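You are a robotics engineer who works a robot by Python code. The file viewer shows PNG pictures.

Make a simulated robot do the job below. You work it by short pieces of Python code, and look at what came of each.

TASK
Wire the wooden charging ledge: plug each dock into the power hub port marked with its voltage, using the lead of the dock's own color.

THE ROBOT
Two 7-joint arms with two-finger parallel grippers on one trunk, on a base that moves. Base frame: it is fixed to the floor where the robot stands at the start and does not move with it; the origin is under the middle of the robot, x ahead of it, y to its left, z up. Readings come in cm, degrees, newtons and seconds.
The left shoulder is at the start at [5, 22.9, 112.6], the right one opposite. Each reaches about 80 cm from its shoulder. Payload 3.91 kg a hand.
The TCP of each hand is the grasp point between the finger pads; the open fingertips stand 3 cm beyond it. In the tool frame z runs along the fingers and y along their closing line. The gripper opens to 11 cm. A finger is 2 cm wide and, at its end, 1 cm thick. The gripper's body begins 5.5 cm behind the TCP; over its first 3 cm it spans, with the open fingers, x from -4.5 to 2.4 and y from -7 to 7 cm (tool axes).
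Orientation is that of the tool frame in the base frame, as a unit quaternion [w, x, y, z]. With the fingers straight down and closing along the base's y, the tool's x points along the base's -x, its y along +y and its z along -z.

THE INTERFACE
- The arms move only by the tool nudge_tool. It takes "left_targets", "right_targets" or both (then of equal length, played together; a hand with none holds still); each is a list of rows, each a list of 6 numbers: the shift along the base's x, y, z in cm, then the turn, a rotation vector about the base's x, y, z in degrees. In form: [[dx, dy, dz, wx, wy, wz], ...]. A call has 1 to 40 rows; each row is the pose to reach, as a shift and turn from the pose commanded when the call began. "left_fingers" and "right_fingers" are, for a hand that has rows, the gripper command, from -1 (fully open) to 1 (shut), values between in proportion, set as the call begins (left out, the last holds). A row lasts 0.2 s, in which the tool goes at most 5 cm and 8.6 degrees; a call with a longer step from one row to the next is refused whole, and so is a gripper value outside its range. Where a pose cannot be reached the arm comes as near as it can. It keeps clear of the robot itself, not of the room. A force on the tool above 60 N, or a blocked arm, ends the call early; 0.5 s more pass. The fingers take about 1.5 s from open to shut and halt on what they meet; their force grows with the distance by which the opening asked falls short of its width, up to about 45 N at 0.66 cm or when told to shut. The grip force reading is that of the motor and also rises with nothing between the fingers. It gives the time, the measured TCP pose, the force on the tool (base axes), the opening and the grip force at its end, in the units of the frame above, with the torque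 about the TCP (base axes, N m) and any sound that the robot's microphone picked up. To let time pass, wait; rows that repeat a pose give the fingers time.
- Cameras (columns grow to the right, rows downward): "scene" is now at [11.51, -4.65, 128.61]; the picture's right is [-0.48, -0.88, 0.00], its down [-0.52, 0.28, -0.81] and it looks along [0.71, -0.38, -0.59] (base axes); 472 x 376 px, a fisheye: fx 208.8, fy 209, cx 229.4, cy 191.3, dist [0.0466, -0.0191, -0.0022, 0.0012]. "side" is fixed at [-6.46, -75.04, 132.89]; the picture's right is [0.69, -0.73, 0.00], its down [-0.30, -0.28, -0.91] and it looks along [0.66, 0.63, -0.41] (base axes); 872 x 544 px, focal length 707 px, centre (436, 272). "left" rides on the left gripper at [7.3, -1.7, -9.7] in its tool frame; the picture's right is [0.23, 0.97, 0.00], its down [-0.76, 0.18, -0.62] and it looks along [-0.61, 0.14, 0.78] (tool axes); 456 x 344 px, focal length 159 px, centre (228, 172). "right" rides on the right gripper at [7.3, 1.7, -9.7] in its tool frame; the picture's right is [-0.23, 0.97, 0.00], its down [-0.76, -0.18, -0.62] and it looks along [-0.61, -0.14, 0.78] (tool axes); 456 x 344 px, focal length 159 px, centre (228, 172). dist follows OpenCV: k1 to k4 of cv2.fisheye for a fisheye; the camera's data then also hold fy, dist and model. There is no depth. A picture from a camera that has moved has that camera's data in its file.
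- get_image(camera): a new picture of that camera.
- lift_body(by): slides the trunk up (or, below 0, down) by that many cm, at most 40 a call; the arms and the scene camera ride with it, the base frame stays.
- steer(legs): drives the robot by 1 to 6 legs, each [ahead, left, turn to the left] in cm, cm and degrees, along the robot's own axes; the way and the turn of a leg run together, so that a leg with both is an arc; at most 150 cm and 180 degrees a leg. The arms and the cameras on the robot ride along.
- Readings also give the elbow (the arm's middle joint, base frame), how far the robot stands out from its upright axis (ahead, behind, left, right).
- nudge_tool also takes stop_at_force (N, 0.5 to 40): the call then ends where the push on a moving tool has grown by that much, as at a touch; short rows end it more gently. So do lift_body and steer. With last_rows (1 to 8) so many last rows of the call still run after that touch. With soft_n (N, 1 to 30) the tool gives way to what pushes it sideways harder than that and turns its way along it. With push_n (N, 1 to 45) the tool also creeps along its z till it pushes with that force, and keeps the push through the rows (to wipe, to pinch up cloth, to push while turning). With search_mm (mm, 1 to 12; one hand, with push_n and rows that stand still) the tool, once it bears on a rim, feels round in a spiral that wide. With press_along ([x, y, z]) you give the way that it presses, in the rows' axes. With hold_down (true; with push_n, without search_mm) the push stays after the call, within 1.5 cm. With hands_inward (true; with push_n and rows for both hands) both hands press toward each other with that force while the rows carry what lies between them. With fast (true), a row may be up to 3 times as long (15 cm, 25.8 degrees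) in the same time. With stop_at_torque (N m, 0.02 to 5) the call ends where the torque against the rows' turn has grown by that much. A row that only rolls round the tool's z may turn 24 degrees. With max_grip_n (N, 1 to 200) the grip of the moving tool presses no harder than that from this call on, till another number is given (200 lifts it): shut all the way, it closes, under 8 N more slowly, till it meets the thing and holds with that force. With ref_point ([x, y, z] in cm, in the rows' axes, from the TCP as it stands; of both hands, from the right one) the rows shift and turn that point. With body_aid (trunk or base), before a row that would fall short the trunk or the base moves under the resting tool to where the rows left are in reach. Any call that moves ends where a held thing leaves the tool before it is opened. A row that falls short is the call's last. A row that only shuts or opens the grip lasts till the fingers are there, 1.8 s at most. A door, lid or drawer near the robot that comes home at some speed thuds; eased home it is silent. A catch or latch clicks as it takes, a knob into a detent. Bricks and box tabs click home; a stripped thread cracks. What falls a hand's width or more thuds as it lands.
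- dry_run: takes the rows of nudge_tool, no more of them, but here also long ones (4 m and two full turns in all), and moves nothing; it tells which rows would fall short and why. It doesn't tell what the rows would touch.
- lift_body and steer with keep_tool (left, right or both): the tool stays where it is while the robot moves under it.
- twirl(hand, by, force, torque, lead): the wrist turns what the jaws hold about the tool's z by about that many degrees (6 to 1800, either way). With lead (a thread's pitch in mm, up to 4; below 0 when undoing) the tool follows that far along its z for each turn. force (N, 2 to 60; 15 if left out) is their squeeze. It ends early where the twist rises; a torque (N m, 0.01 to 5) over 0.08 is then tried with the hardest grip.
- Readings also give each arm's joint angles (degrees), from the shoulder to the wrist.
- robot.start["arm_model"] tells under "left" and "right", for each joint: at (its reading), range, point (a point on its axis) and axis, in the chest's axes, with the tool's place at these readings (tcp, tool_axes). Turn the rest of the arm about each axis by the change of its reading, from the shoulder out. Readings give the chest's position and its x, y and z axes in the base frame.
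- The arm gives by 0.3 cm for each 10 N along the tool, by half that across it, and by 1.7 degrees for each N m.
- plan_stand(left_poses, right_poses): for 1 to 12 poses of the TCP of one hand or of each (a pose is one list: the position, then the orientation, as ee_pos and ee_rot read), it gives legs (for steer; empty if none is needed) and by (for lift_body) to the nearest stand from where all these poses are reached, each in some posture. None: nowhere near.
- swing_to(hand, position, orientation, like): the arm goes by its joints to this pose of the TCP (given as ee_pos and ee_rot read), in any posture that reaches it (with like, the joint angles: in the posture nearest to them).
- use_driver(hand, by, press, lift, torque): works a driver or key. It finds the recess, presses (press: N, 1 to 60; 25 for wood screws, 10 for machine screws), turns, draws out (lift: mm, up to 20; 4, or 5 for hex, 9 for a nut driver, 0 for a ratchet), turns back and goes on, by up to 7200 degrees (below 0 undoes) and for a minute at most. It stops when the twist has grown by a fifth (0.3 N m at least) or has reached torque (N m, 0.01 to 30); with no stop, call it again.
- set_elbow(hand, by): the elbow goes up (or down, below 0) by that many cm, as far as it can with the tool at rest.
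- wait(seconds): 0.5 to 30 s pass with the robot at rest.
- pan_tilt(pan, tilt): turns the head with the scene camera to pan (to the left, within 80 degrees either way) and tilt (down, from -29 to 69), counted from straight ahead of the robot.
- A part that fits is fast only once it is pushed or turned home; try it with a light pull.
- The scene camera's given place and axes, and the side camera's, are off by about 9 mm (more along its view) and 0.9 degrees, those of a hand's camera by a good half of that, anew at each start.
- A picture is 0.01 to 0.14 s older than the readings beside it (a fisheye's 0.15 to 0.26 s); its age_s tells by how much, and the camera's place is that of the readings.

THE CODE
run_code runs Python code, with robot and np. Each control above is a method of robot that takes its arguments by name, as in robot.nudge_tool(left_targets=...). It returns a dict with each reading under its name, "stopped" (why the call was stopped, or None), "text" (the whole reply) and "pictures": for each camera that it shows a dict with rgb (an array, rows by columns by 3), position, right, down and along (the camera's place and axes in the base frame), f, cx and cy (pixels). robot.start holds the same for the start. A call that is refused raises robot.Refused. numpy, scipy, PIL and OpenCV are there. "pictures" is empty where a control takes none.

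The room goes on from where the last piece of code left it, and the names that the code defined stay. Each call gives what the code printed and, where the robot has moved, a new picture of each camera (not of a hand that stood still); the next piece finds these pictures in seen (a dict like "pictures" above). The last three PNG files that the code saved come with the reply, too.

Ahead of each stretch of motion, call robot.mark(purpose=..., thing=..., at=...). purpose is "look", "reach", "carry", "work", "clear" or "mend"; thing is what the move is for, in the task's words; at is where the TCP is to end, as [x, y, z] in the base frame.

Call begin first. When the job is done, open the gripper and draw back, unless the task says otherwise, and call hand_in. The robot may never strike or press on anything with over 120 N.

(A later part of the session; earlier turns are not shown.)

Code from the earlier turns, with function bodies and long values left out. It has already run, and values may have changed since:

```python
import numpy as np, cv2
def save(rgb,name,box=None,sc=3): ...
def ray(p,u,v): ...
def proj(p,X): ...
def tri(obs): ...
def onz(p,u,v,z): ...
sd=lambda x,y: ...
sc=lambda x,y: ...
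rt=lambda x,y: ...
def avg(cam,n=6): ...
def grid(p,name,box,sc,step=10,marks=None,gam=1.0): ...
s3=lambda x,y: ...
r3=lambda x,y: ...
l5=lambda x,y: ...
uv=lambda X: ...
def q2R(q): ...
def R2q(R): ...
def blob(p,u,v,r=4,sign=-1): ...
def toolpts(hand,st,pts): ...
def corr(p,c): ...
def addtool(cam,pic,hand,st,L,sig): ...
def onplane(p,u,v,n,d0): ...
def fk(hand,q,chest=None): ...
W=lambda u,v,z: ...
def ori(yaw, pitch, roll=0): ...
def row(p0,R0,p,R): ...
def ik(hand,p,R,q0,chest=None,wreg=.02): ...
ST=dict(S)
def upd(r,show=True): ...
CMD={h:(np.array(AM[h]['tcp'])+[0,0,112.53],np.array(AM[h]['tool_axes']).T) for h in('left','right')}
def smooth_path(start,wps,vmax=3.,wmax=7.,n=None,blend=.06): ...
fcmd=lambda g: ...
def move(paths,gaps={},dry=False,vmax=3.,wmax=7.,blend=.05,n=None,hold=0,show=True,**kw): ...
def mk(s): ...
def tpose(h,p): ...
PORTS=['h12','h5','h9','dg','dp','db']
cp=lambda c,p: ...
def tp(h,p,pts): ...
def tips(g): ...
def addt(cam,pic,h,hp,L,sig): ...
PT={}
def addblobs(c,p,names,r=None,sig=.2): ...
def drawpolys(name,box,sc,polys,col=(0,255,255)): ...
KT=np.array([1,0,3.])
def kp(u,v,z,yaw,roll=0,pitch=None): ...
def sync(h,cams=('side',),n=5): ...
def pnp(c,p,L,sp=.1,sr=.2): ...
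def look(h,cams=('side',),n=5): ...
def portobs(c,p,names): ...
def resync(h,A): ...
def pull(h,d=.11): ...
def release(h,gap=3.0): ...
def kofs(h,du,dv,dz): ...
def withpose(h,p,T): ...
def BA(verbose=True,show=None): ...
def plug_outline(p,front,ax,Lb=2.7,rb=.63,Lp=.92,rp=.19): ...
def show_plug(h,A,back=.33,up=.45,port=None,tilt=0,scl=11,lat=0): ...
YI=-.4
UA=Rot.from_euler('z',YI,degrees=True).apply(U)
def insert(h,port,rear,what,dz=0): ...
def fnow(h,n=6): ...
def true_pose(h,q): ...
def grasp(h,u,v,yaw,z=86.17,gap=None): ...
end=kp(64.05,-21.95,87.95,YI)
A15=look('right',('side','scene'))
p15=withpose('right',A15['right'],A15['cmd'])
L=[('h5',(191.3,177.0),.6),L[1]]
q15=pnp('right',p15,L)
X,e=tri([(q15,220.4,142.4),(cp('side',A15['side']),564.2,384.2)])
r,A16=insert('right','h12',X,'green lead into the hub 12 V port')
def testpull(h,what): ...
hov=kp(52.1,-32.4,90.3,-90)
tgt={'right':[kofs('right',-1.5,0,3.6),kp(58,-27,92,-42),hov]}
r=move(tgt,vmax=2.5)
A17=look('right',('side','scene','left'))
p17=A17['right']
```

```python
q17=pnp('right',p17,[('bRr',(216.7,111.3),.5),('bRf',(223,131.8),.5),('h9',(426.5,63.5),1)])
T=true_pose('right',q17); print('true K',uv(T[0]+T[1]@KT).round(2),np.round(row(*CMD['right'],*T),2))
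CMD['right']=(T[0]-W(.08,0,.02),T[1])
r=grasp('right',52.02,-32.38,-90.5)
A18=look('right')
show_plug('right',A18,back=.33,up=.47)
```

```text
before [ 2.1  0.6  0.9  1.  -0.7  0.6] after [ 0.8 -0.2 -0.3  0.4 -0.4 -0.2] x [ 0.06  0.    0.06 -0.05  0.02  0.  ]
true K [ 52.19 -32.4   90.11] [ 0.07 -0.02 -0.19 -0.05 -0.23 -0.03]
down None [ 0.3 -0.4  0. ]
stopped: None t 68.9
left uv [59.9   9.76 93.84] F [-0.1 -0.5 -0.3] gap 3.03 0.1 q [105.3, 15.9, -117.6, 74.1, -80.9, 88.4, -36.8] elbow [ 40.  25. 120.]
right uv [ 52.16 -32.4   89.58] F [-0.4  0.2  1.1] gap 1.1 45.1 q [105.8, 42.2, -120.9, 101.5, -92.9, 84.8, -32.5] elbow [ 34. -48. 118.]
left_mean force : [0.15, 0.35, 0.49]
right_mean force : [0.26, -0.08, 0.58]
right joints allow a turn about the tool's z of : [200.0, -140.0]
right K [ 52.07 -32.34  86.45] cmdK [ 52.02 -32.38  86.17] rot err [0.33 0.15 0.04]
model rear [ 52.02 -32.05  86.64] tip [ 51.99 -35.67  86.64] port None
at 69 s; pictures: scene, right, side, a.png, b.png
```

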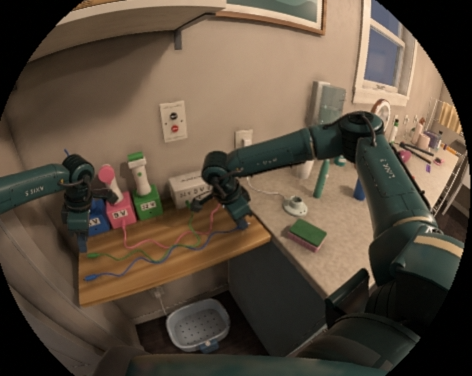

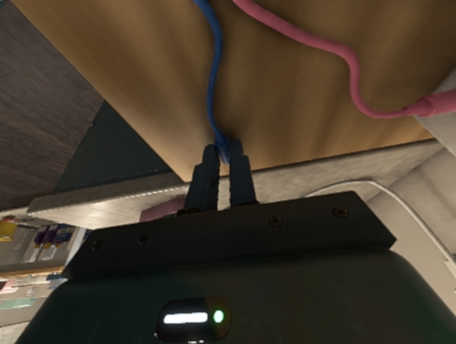

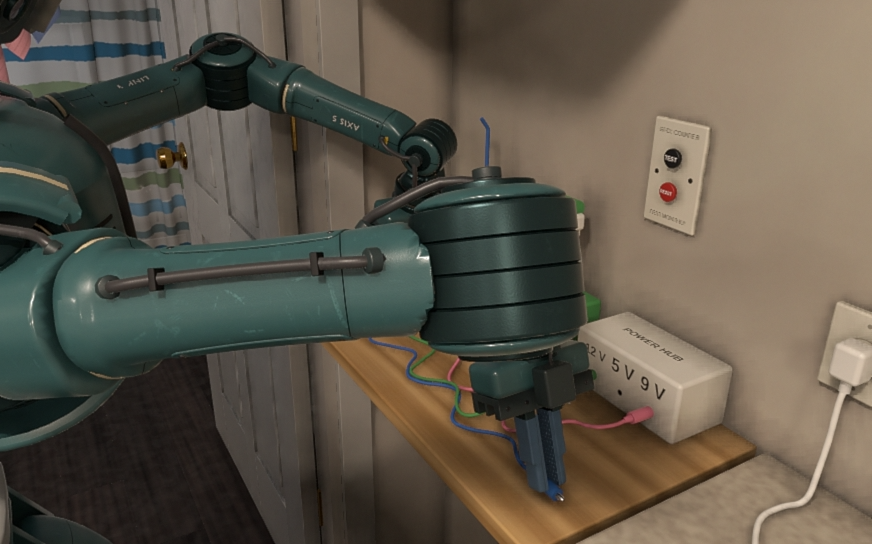

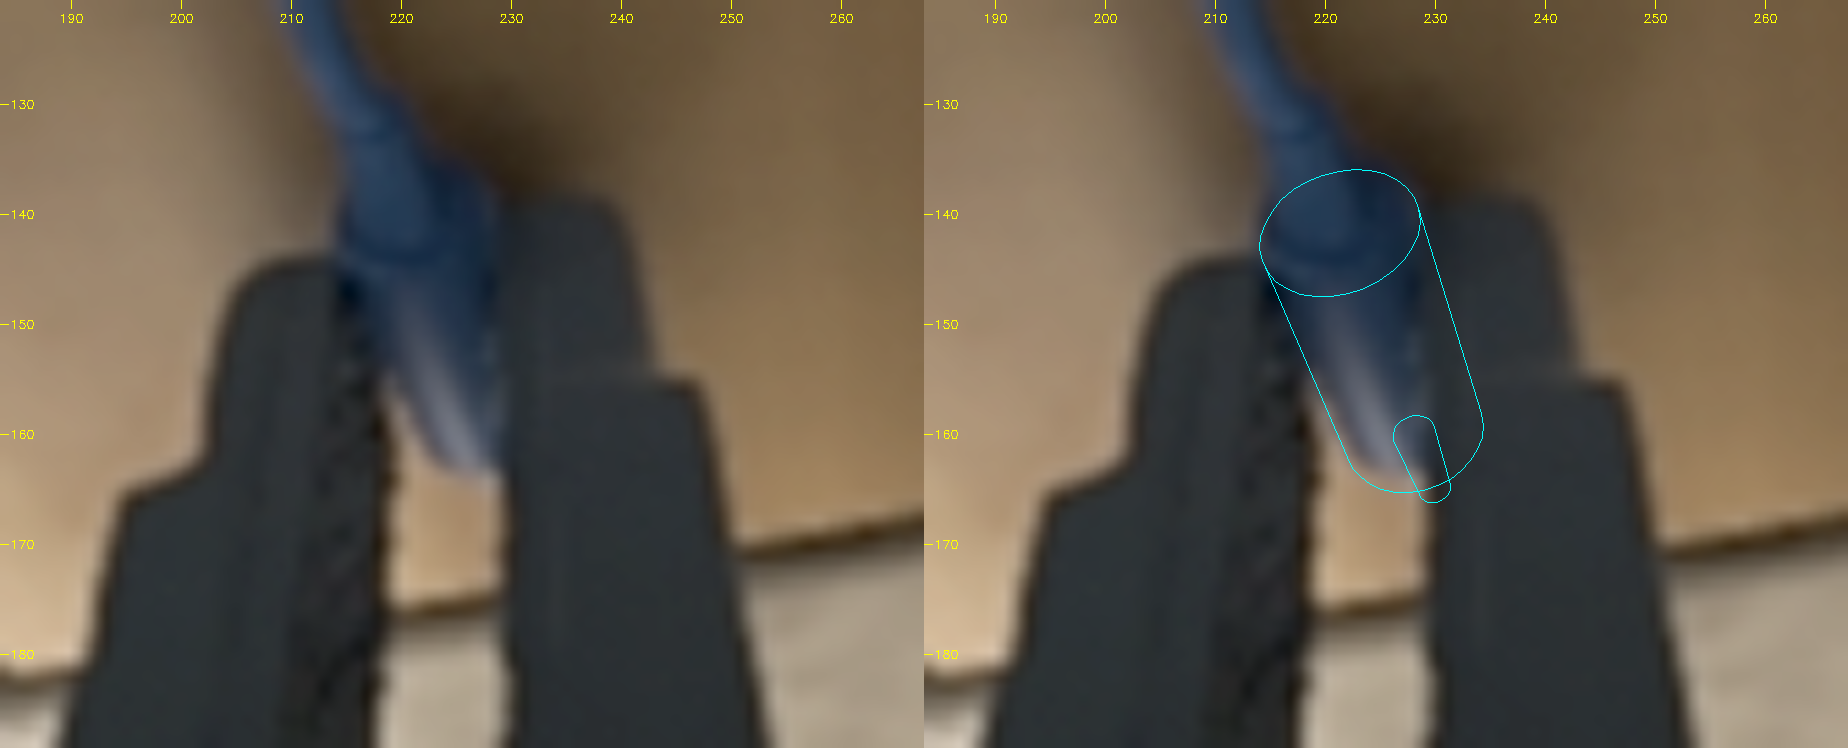

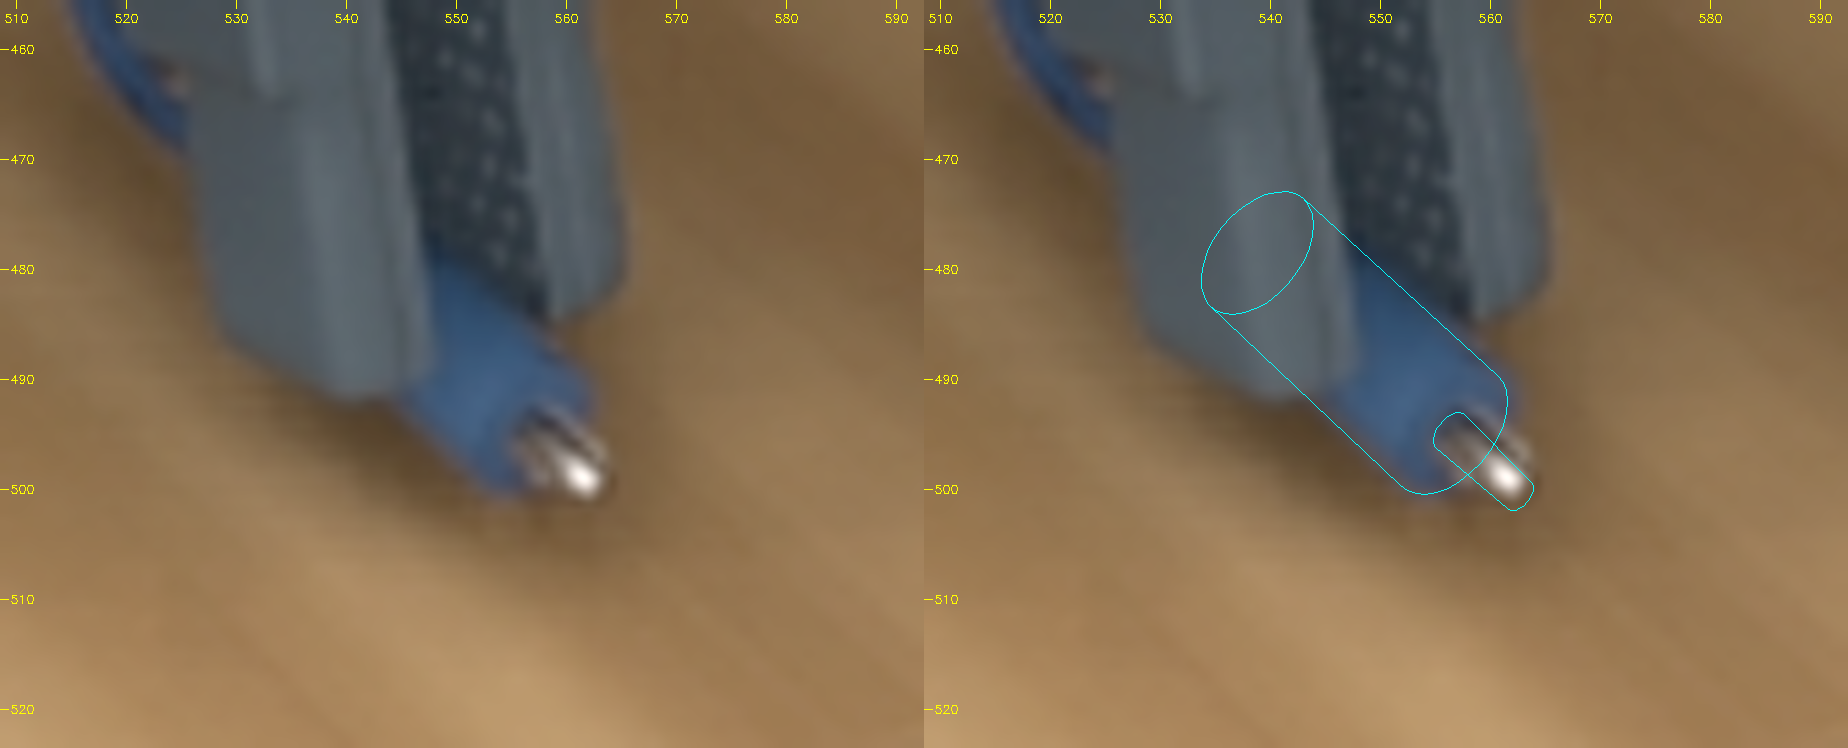

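```python
end=kp(64.0,-26.45,87.97,YI)
robot.mark(purpose='carry',thing='blue lead, plug for the hub 5 V port',at=list(end[0]))
tgt={'right':[kp(52.5,-31.8,90,-78),kp(56,-28.5,92,-35),kp(61.5,-26.45,91,-2),kp(63.3,-26.45,88.6,YI),end]}
move(tgt,dry=True)
r=move(tgt,vmax=2.,blend=.04)
A19=look('right',('side','scene'))
show_plug('right',A19,back=.35,up=.3,port='h5')
p19=withpose('right',A19['right'],A19['cmd']); L=portobs('right',p19,['dg'])
grid(p19,'c.png',(130,90,440,220),5,10,gam=.7,marks=[proj(cp('right',p19),PT[k]) for k in PORTS])
```

```text
16 every row is in reach
stopped: None t 72.8
left uv [59.9   9.75 93.84] F [0.1 0.7 0.2] gap 3.03 0.0 q [105.3, 15.8, -117.6, 74.1, -80.9, 88.4, -36.8] elbow [ 41.  25. 120.]
right uv [ 63.97 -26.27  91.1 ] F [-0.3 -0.2  0.8] gap 1.1 44.7 q [102.4, 38.1, -115.3, 87.8, -95.9, 60.2, -126.9] elbow [ 36. -46. 118.]
right joints allow a turn about the tool's z of : [300.0, -40.0]
right K [ 63.9  -26.31  87.92] cmdK [ 64.   -26.45  87.97] rot err [-0.07  0.01 -0.1 ]
model rear [ 63.65 -26.45  88.27] tip [ 67.27 -26.47  88.27] port [ 67.92 -26.49  88.4 ]
right dg [404.09 135.77] [-1.1   0.72]
at 73 s; pictures: scene, right, side, a.png, b.png, c.png
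```

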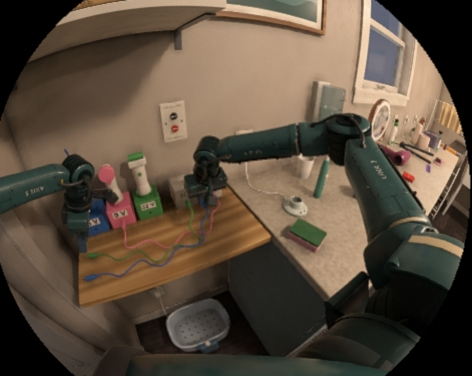

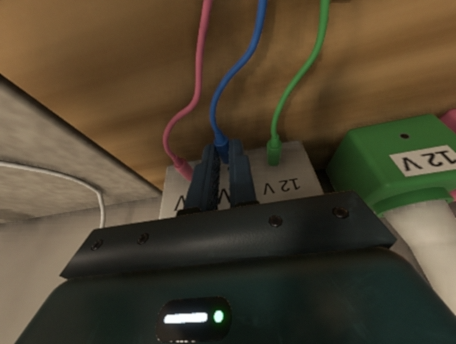

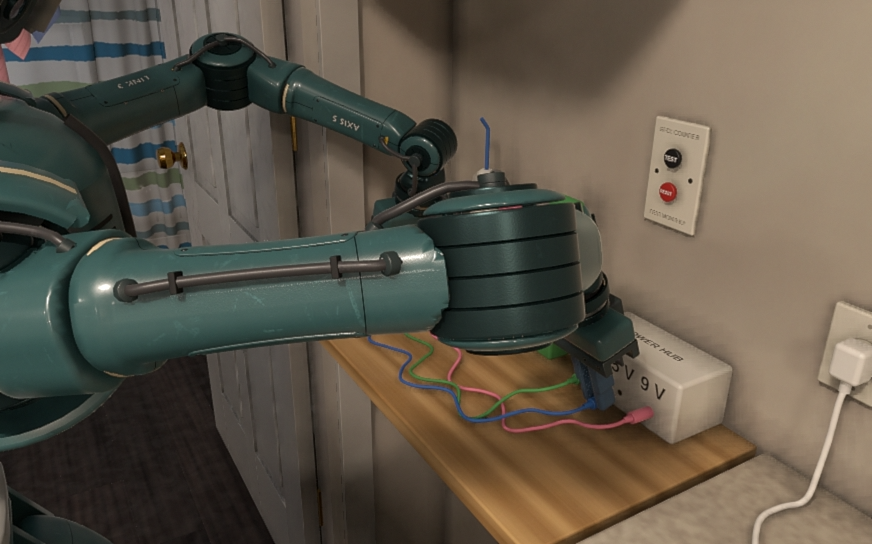

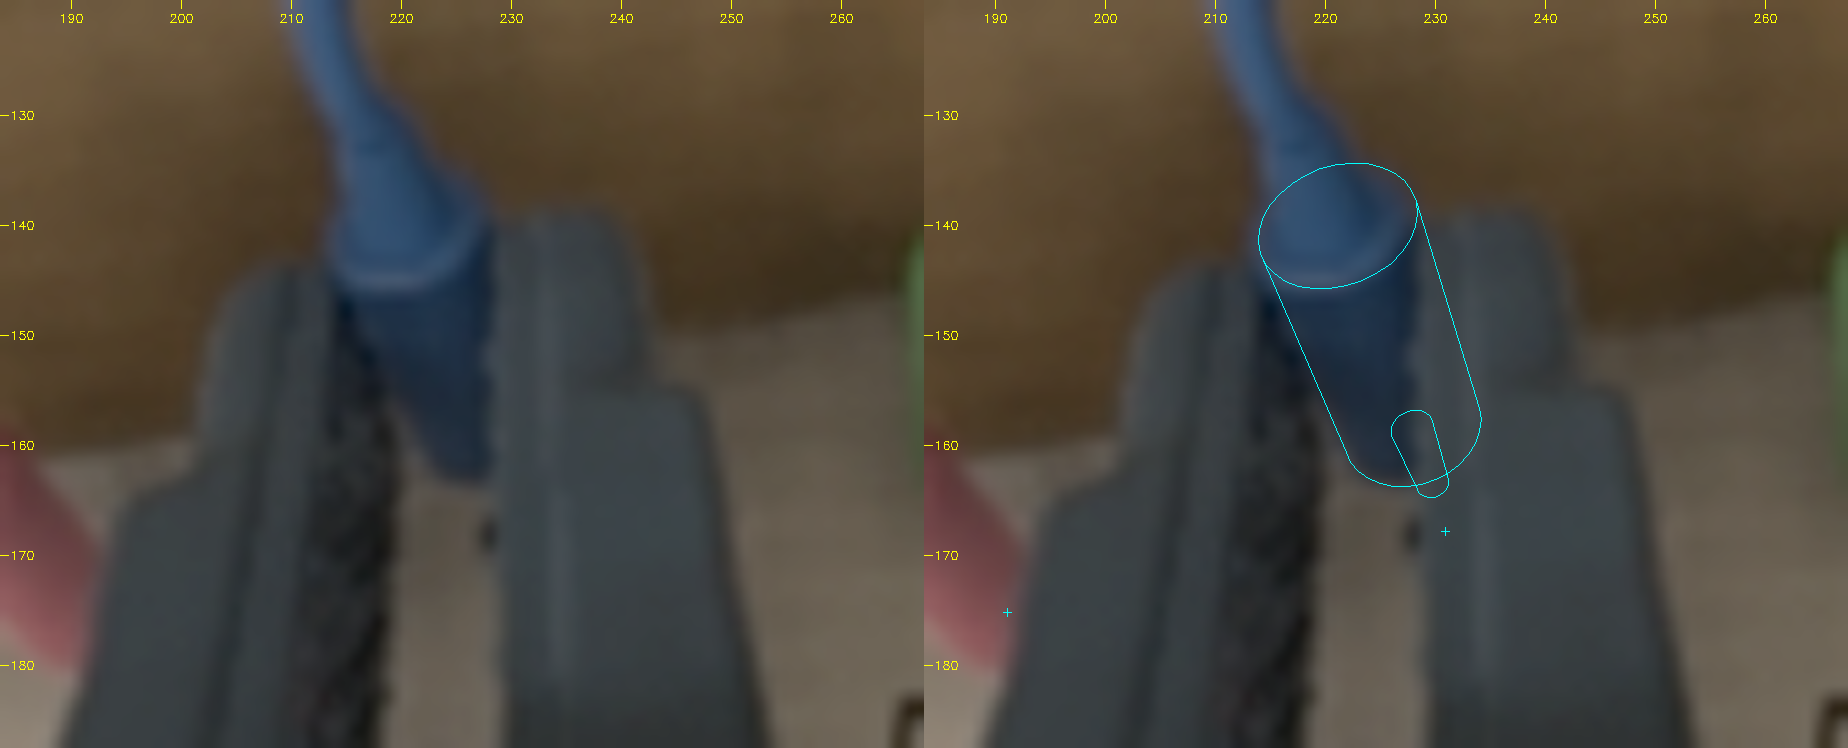

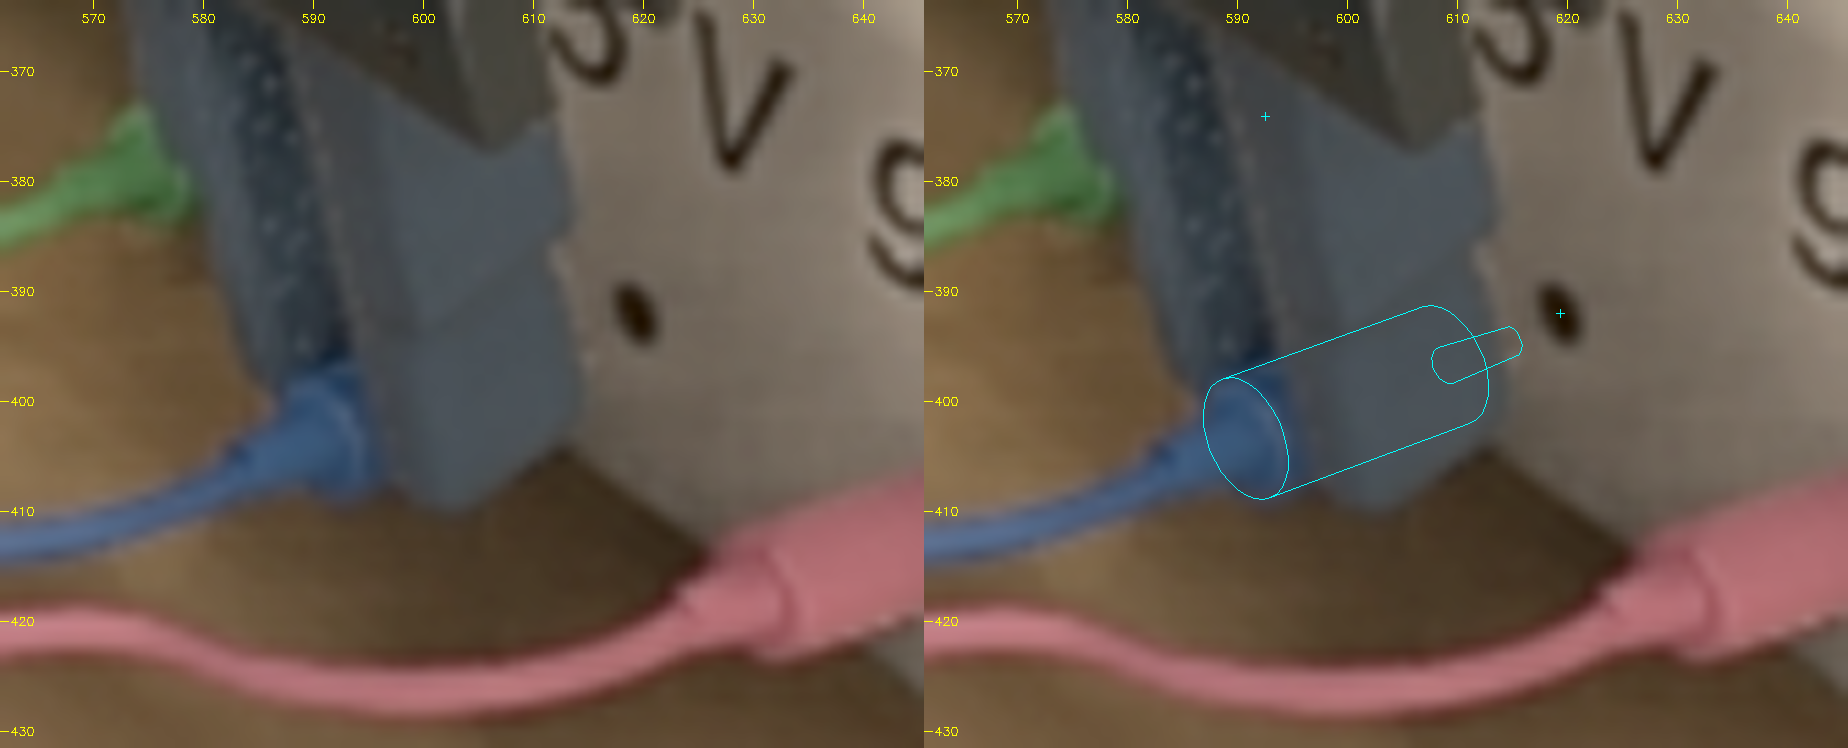

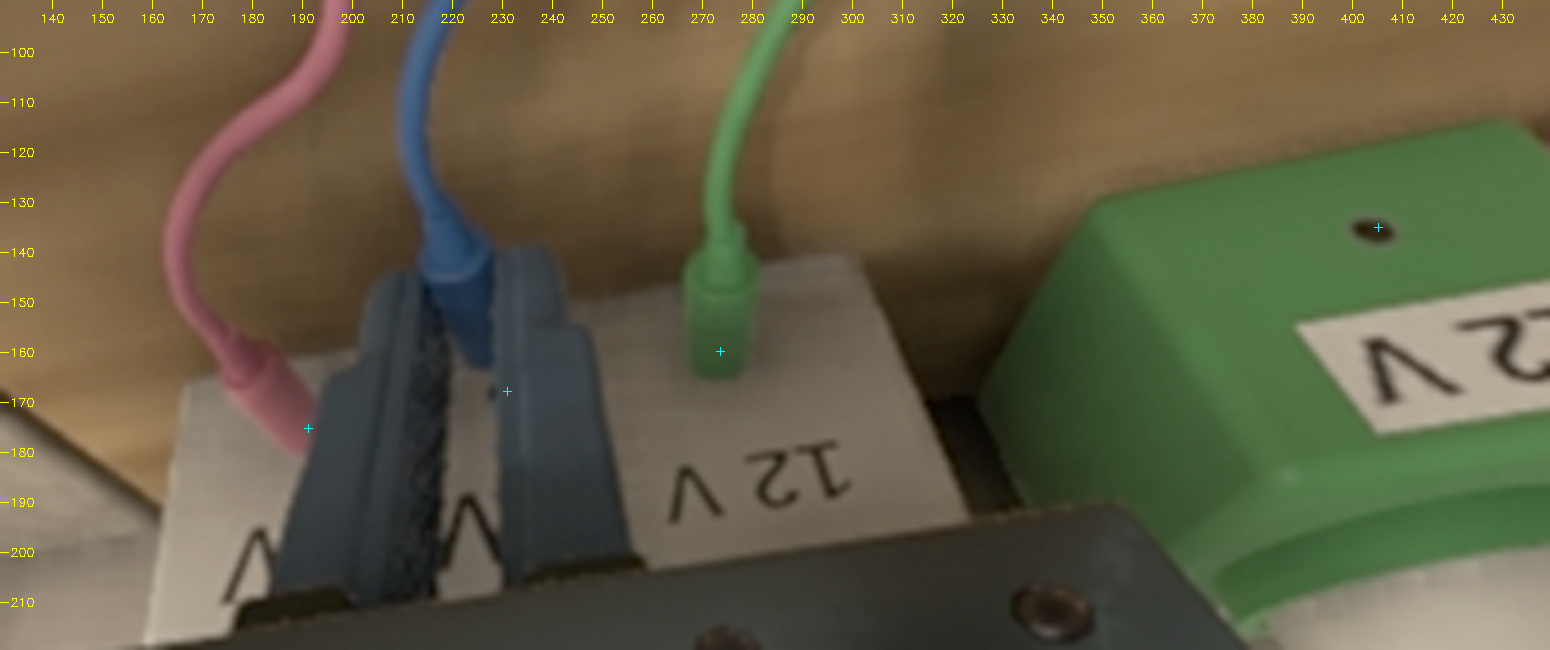

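```python
L=L+[('h5',(230.2,168.2),.6),('h12',(273,160.3),.6)]
q19=pnp('right',p19,L)
X,e=tri([(q19,220.5,140.2),(cp('side',A19['side']),590.6,403.4)]); print(uv(X).round(2),e)
r,A20=insert('right','h5',X,'blue lead into the hub 5 V port',dz=.02)
show_plug('right',A20,back=.35,up=.3,port='h5')
if r.get('heard') and 'snap' in str(r['heard']): r=testpull('right','blue plug in the hub')
```

```text
before [ 3.7 -2.4  1.2 -0.6  1.1 -0.8] after [ 0.  -0.1  0.2  0.1  0.  -0. ] x [ 0.04 -0.03 -0.02  0.04  0.07 -0.04]
[ 63.65 -26.44  88.25] [array([-0. ,  0.1]), array([0., 0.])]
to mouth [ 0.7  -0.03  0.16]
F [-0.2 -0.5  0.2]
stopped: stopped in row 4 (right hand): it sank and bears again, or is held from two sides; the commanded pose is now the measured one t 78.6
left uv [59.89  9.77 93.86] F [ 0.8 -0.5  0.4] gap 3.03 0.1 q [105.3, 15.8, -117.6, 74.1, -80.9, 88.4, -36.8] elbow [ 41.  24. 120.]
right uv [ 66.02 -26.55  91.54] F [-3.3  0.2  0.1] gap 1.1 44.9 q [99.5, 31.6, -111.8, 72.1, -84.3, 68.6, -140.1] elbow [ 38. -42. 117.]
left_mean force : [-0.03, 0.04, 0.06]
right_mean force : [-8.42, 2.29, 0.84]
right joints allow a turn about the tool's z of : [320.0, -30.0]
the right tool went since the first touch : [1.08, -0.31, 0.06]
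heard : snap
stopped in row 4 (right hand) : it sank and bears again, or is held from two sides; the commanded pose is now the measured one
right K [ 65.55 -26.4   88.34] cmdK [ 64.7  -26.48  88.13] rot err [2.09 8.83 0.1 ]
model rear [ 65.27 -26.48  88.73] tip [ 68.85 -26.51  88.15] port [ 67.92 -26.49  88.4 ]
F before [-3.3  0.2  0.1] d 0.23
pull: mean F [ 2.6  0.6 -1.5] end F [ 3.5  0.3 -1.3] pos [ 65.99 -26.56  91.52] heard None None
at 80 s; pictures: scene, right, side, a.png, b.png
```

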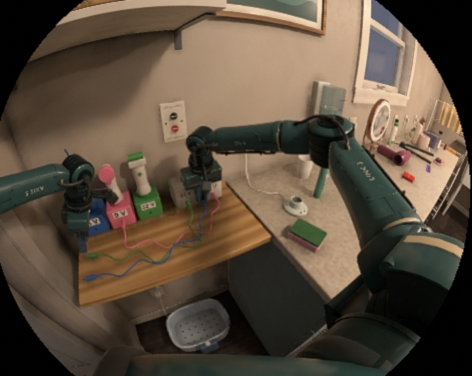

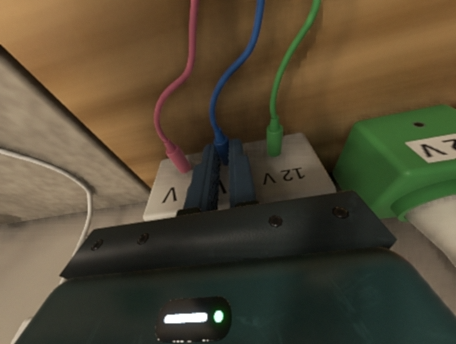

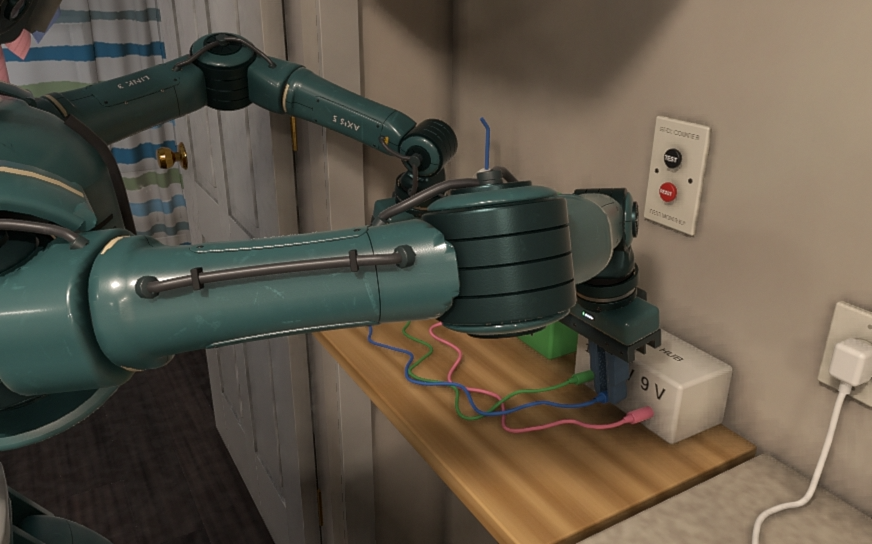

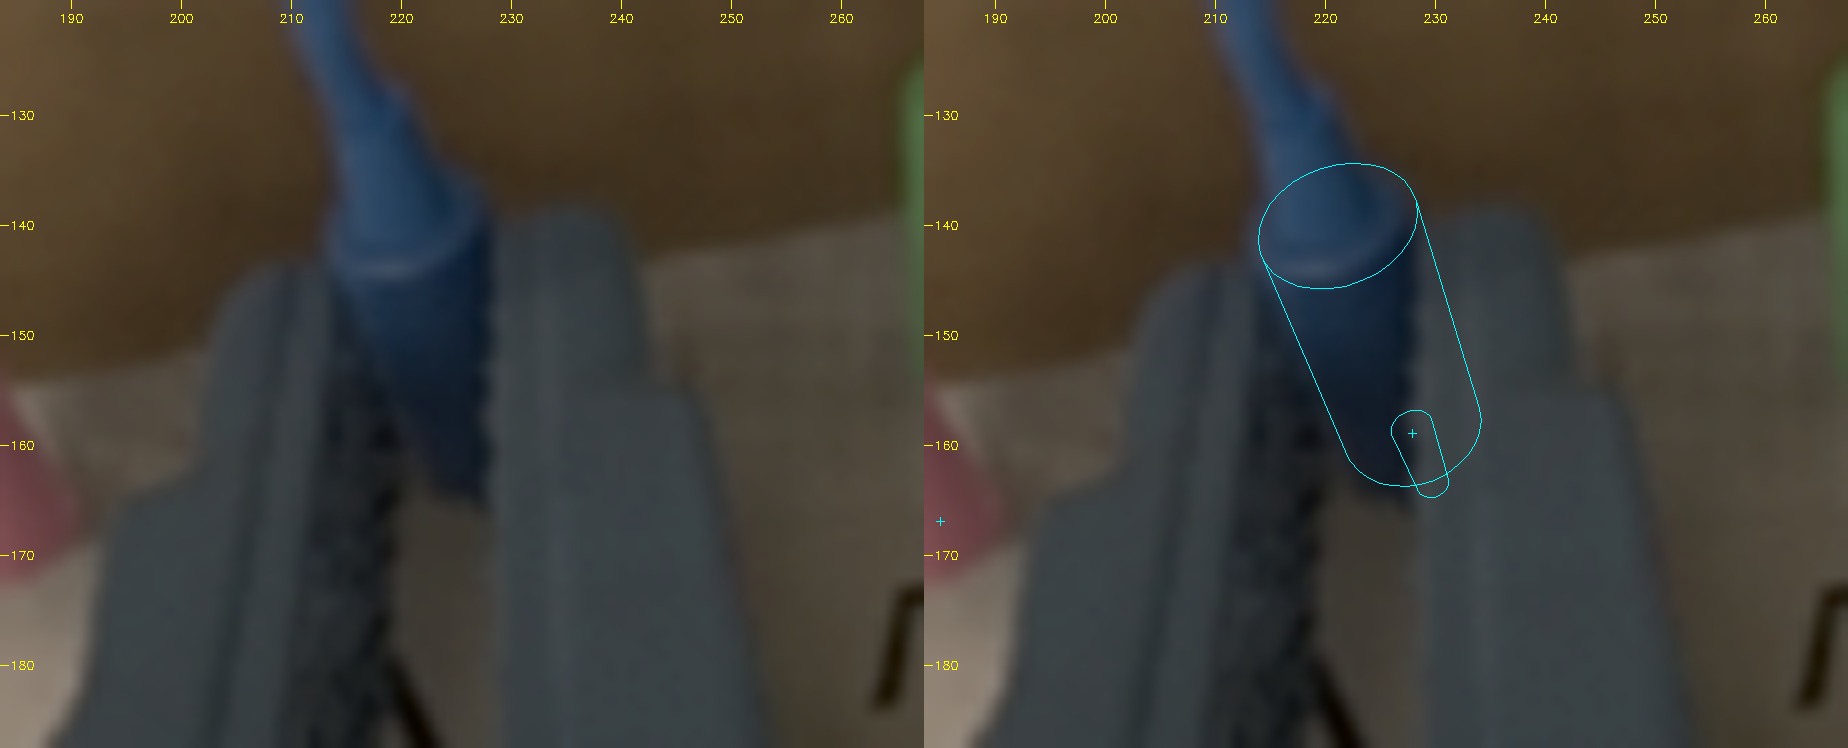

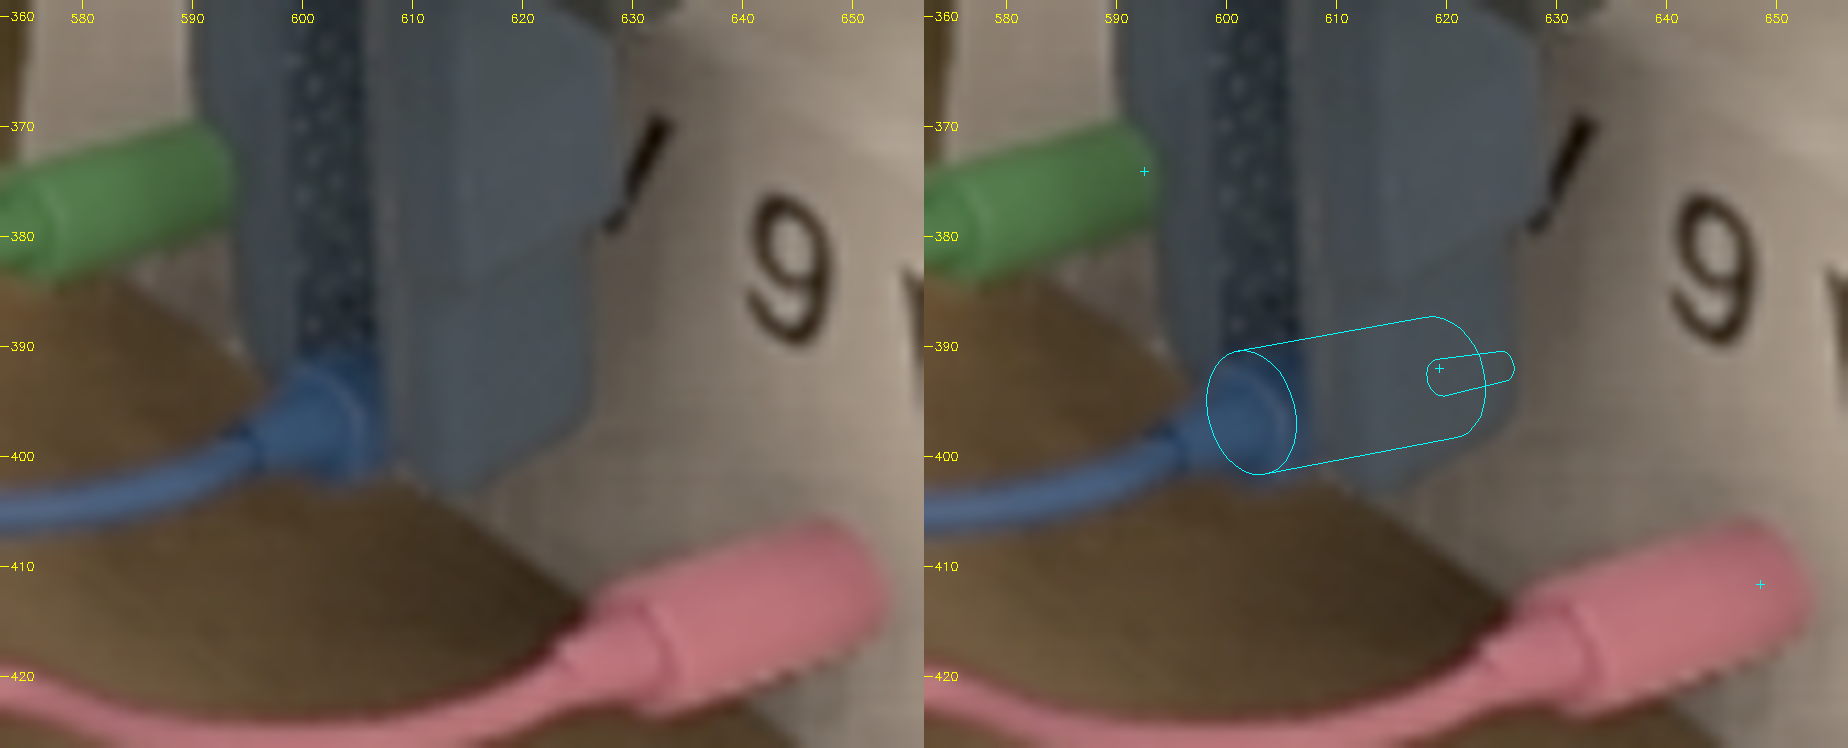

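```python
park=kp(50,-39,104,0,0,10)
robot.mark(purpose='clear',thing='blue plug in the hub',at=list(park[0]))
r=release('right',2.8); print(r['right_finger_gap'],r.get('heard'),r['stopped'])
tgt={'right':[kofs('right',-1.3,0,4)+(2.,),park]}
move(tgt,dry=True)
r=move(tgt,vmax=3.2)
A21=look('left',('side','scene'))
p21=A21['left']
grid(p21,'a.png',(100,20,400,190),5,10,gam=.7,marks=[proj(cp('left',p21),X) for X in [PT[k] for k in PORTS+['lb1','lb2','lb3','lb4','cFL']]])
grid(A21['side'],'b.png',(330,250,690,460),5,10,gam=.8,marks=[proj(cp('side',A21['side']),PT[k]) for k in PORTS])
grid(A21['scene'],'c.png',(70,170,280,310),7,10,gam=.8)
```

```text
2.83 None None
12 every row is in reach
stopped: None t 82.9
left uv [59.9   9.76 93.83] F [0.  0.  0.9] gap 3.03 0.0 q [105.3, 15.9, -117.6, 74.1, -80.9, 88.4, -36.8] elbow [ 40.  24. 120.]
right uv [ 50.61 -38.82 107.15] F [ 0.2 -0.6 -0.5] gap 2.83 0.1 q [124.6, 66.5, -108.1, 105.6, -79.7, 91.7, -142.2] elbow [ 23. -56. 120.]
right joints allow a turn about the tool's z of : [310.0, -30.0]
left K [59.81  9.84 90.45] cmdK [59.85  9.85 90.5 ] rot err [-0.12  0.05 -0.1 ]
at 83 s; pictures: scene, right, side, a.png, b.png, c.png
```

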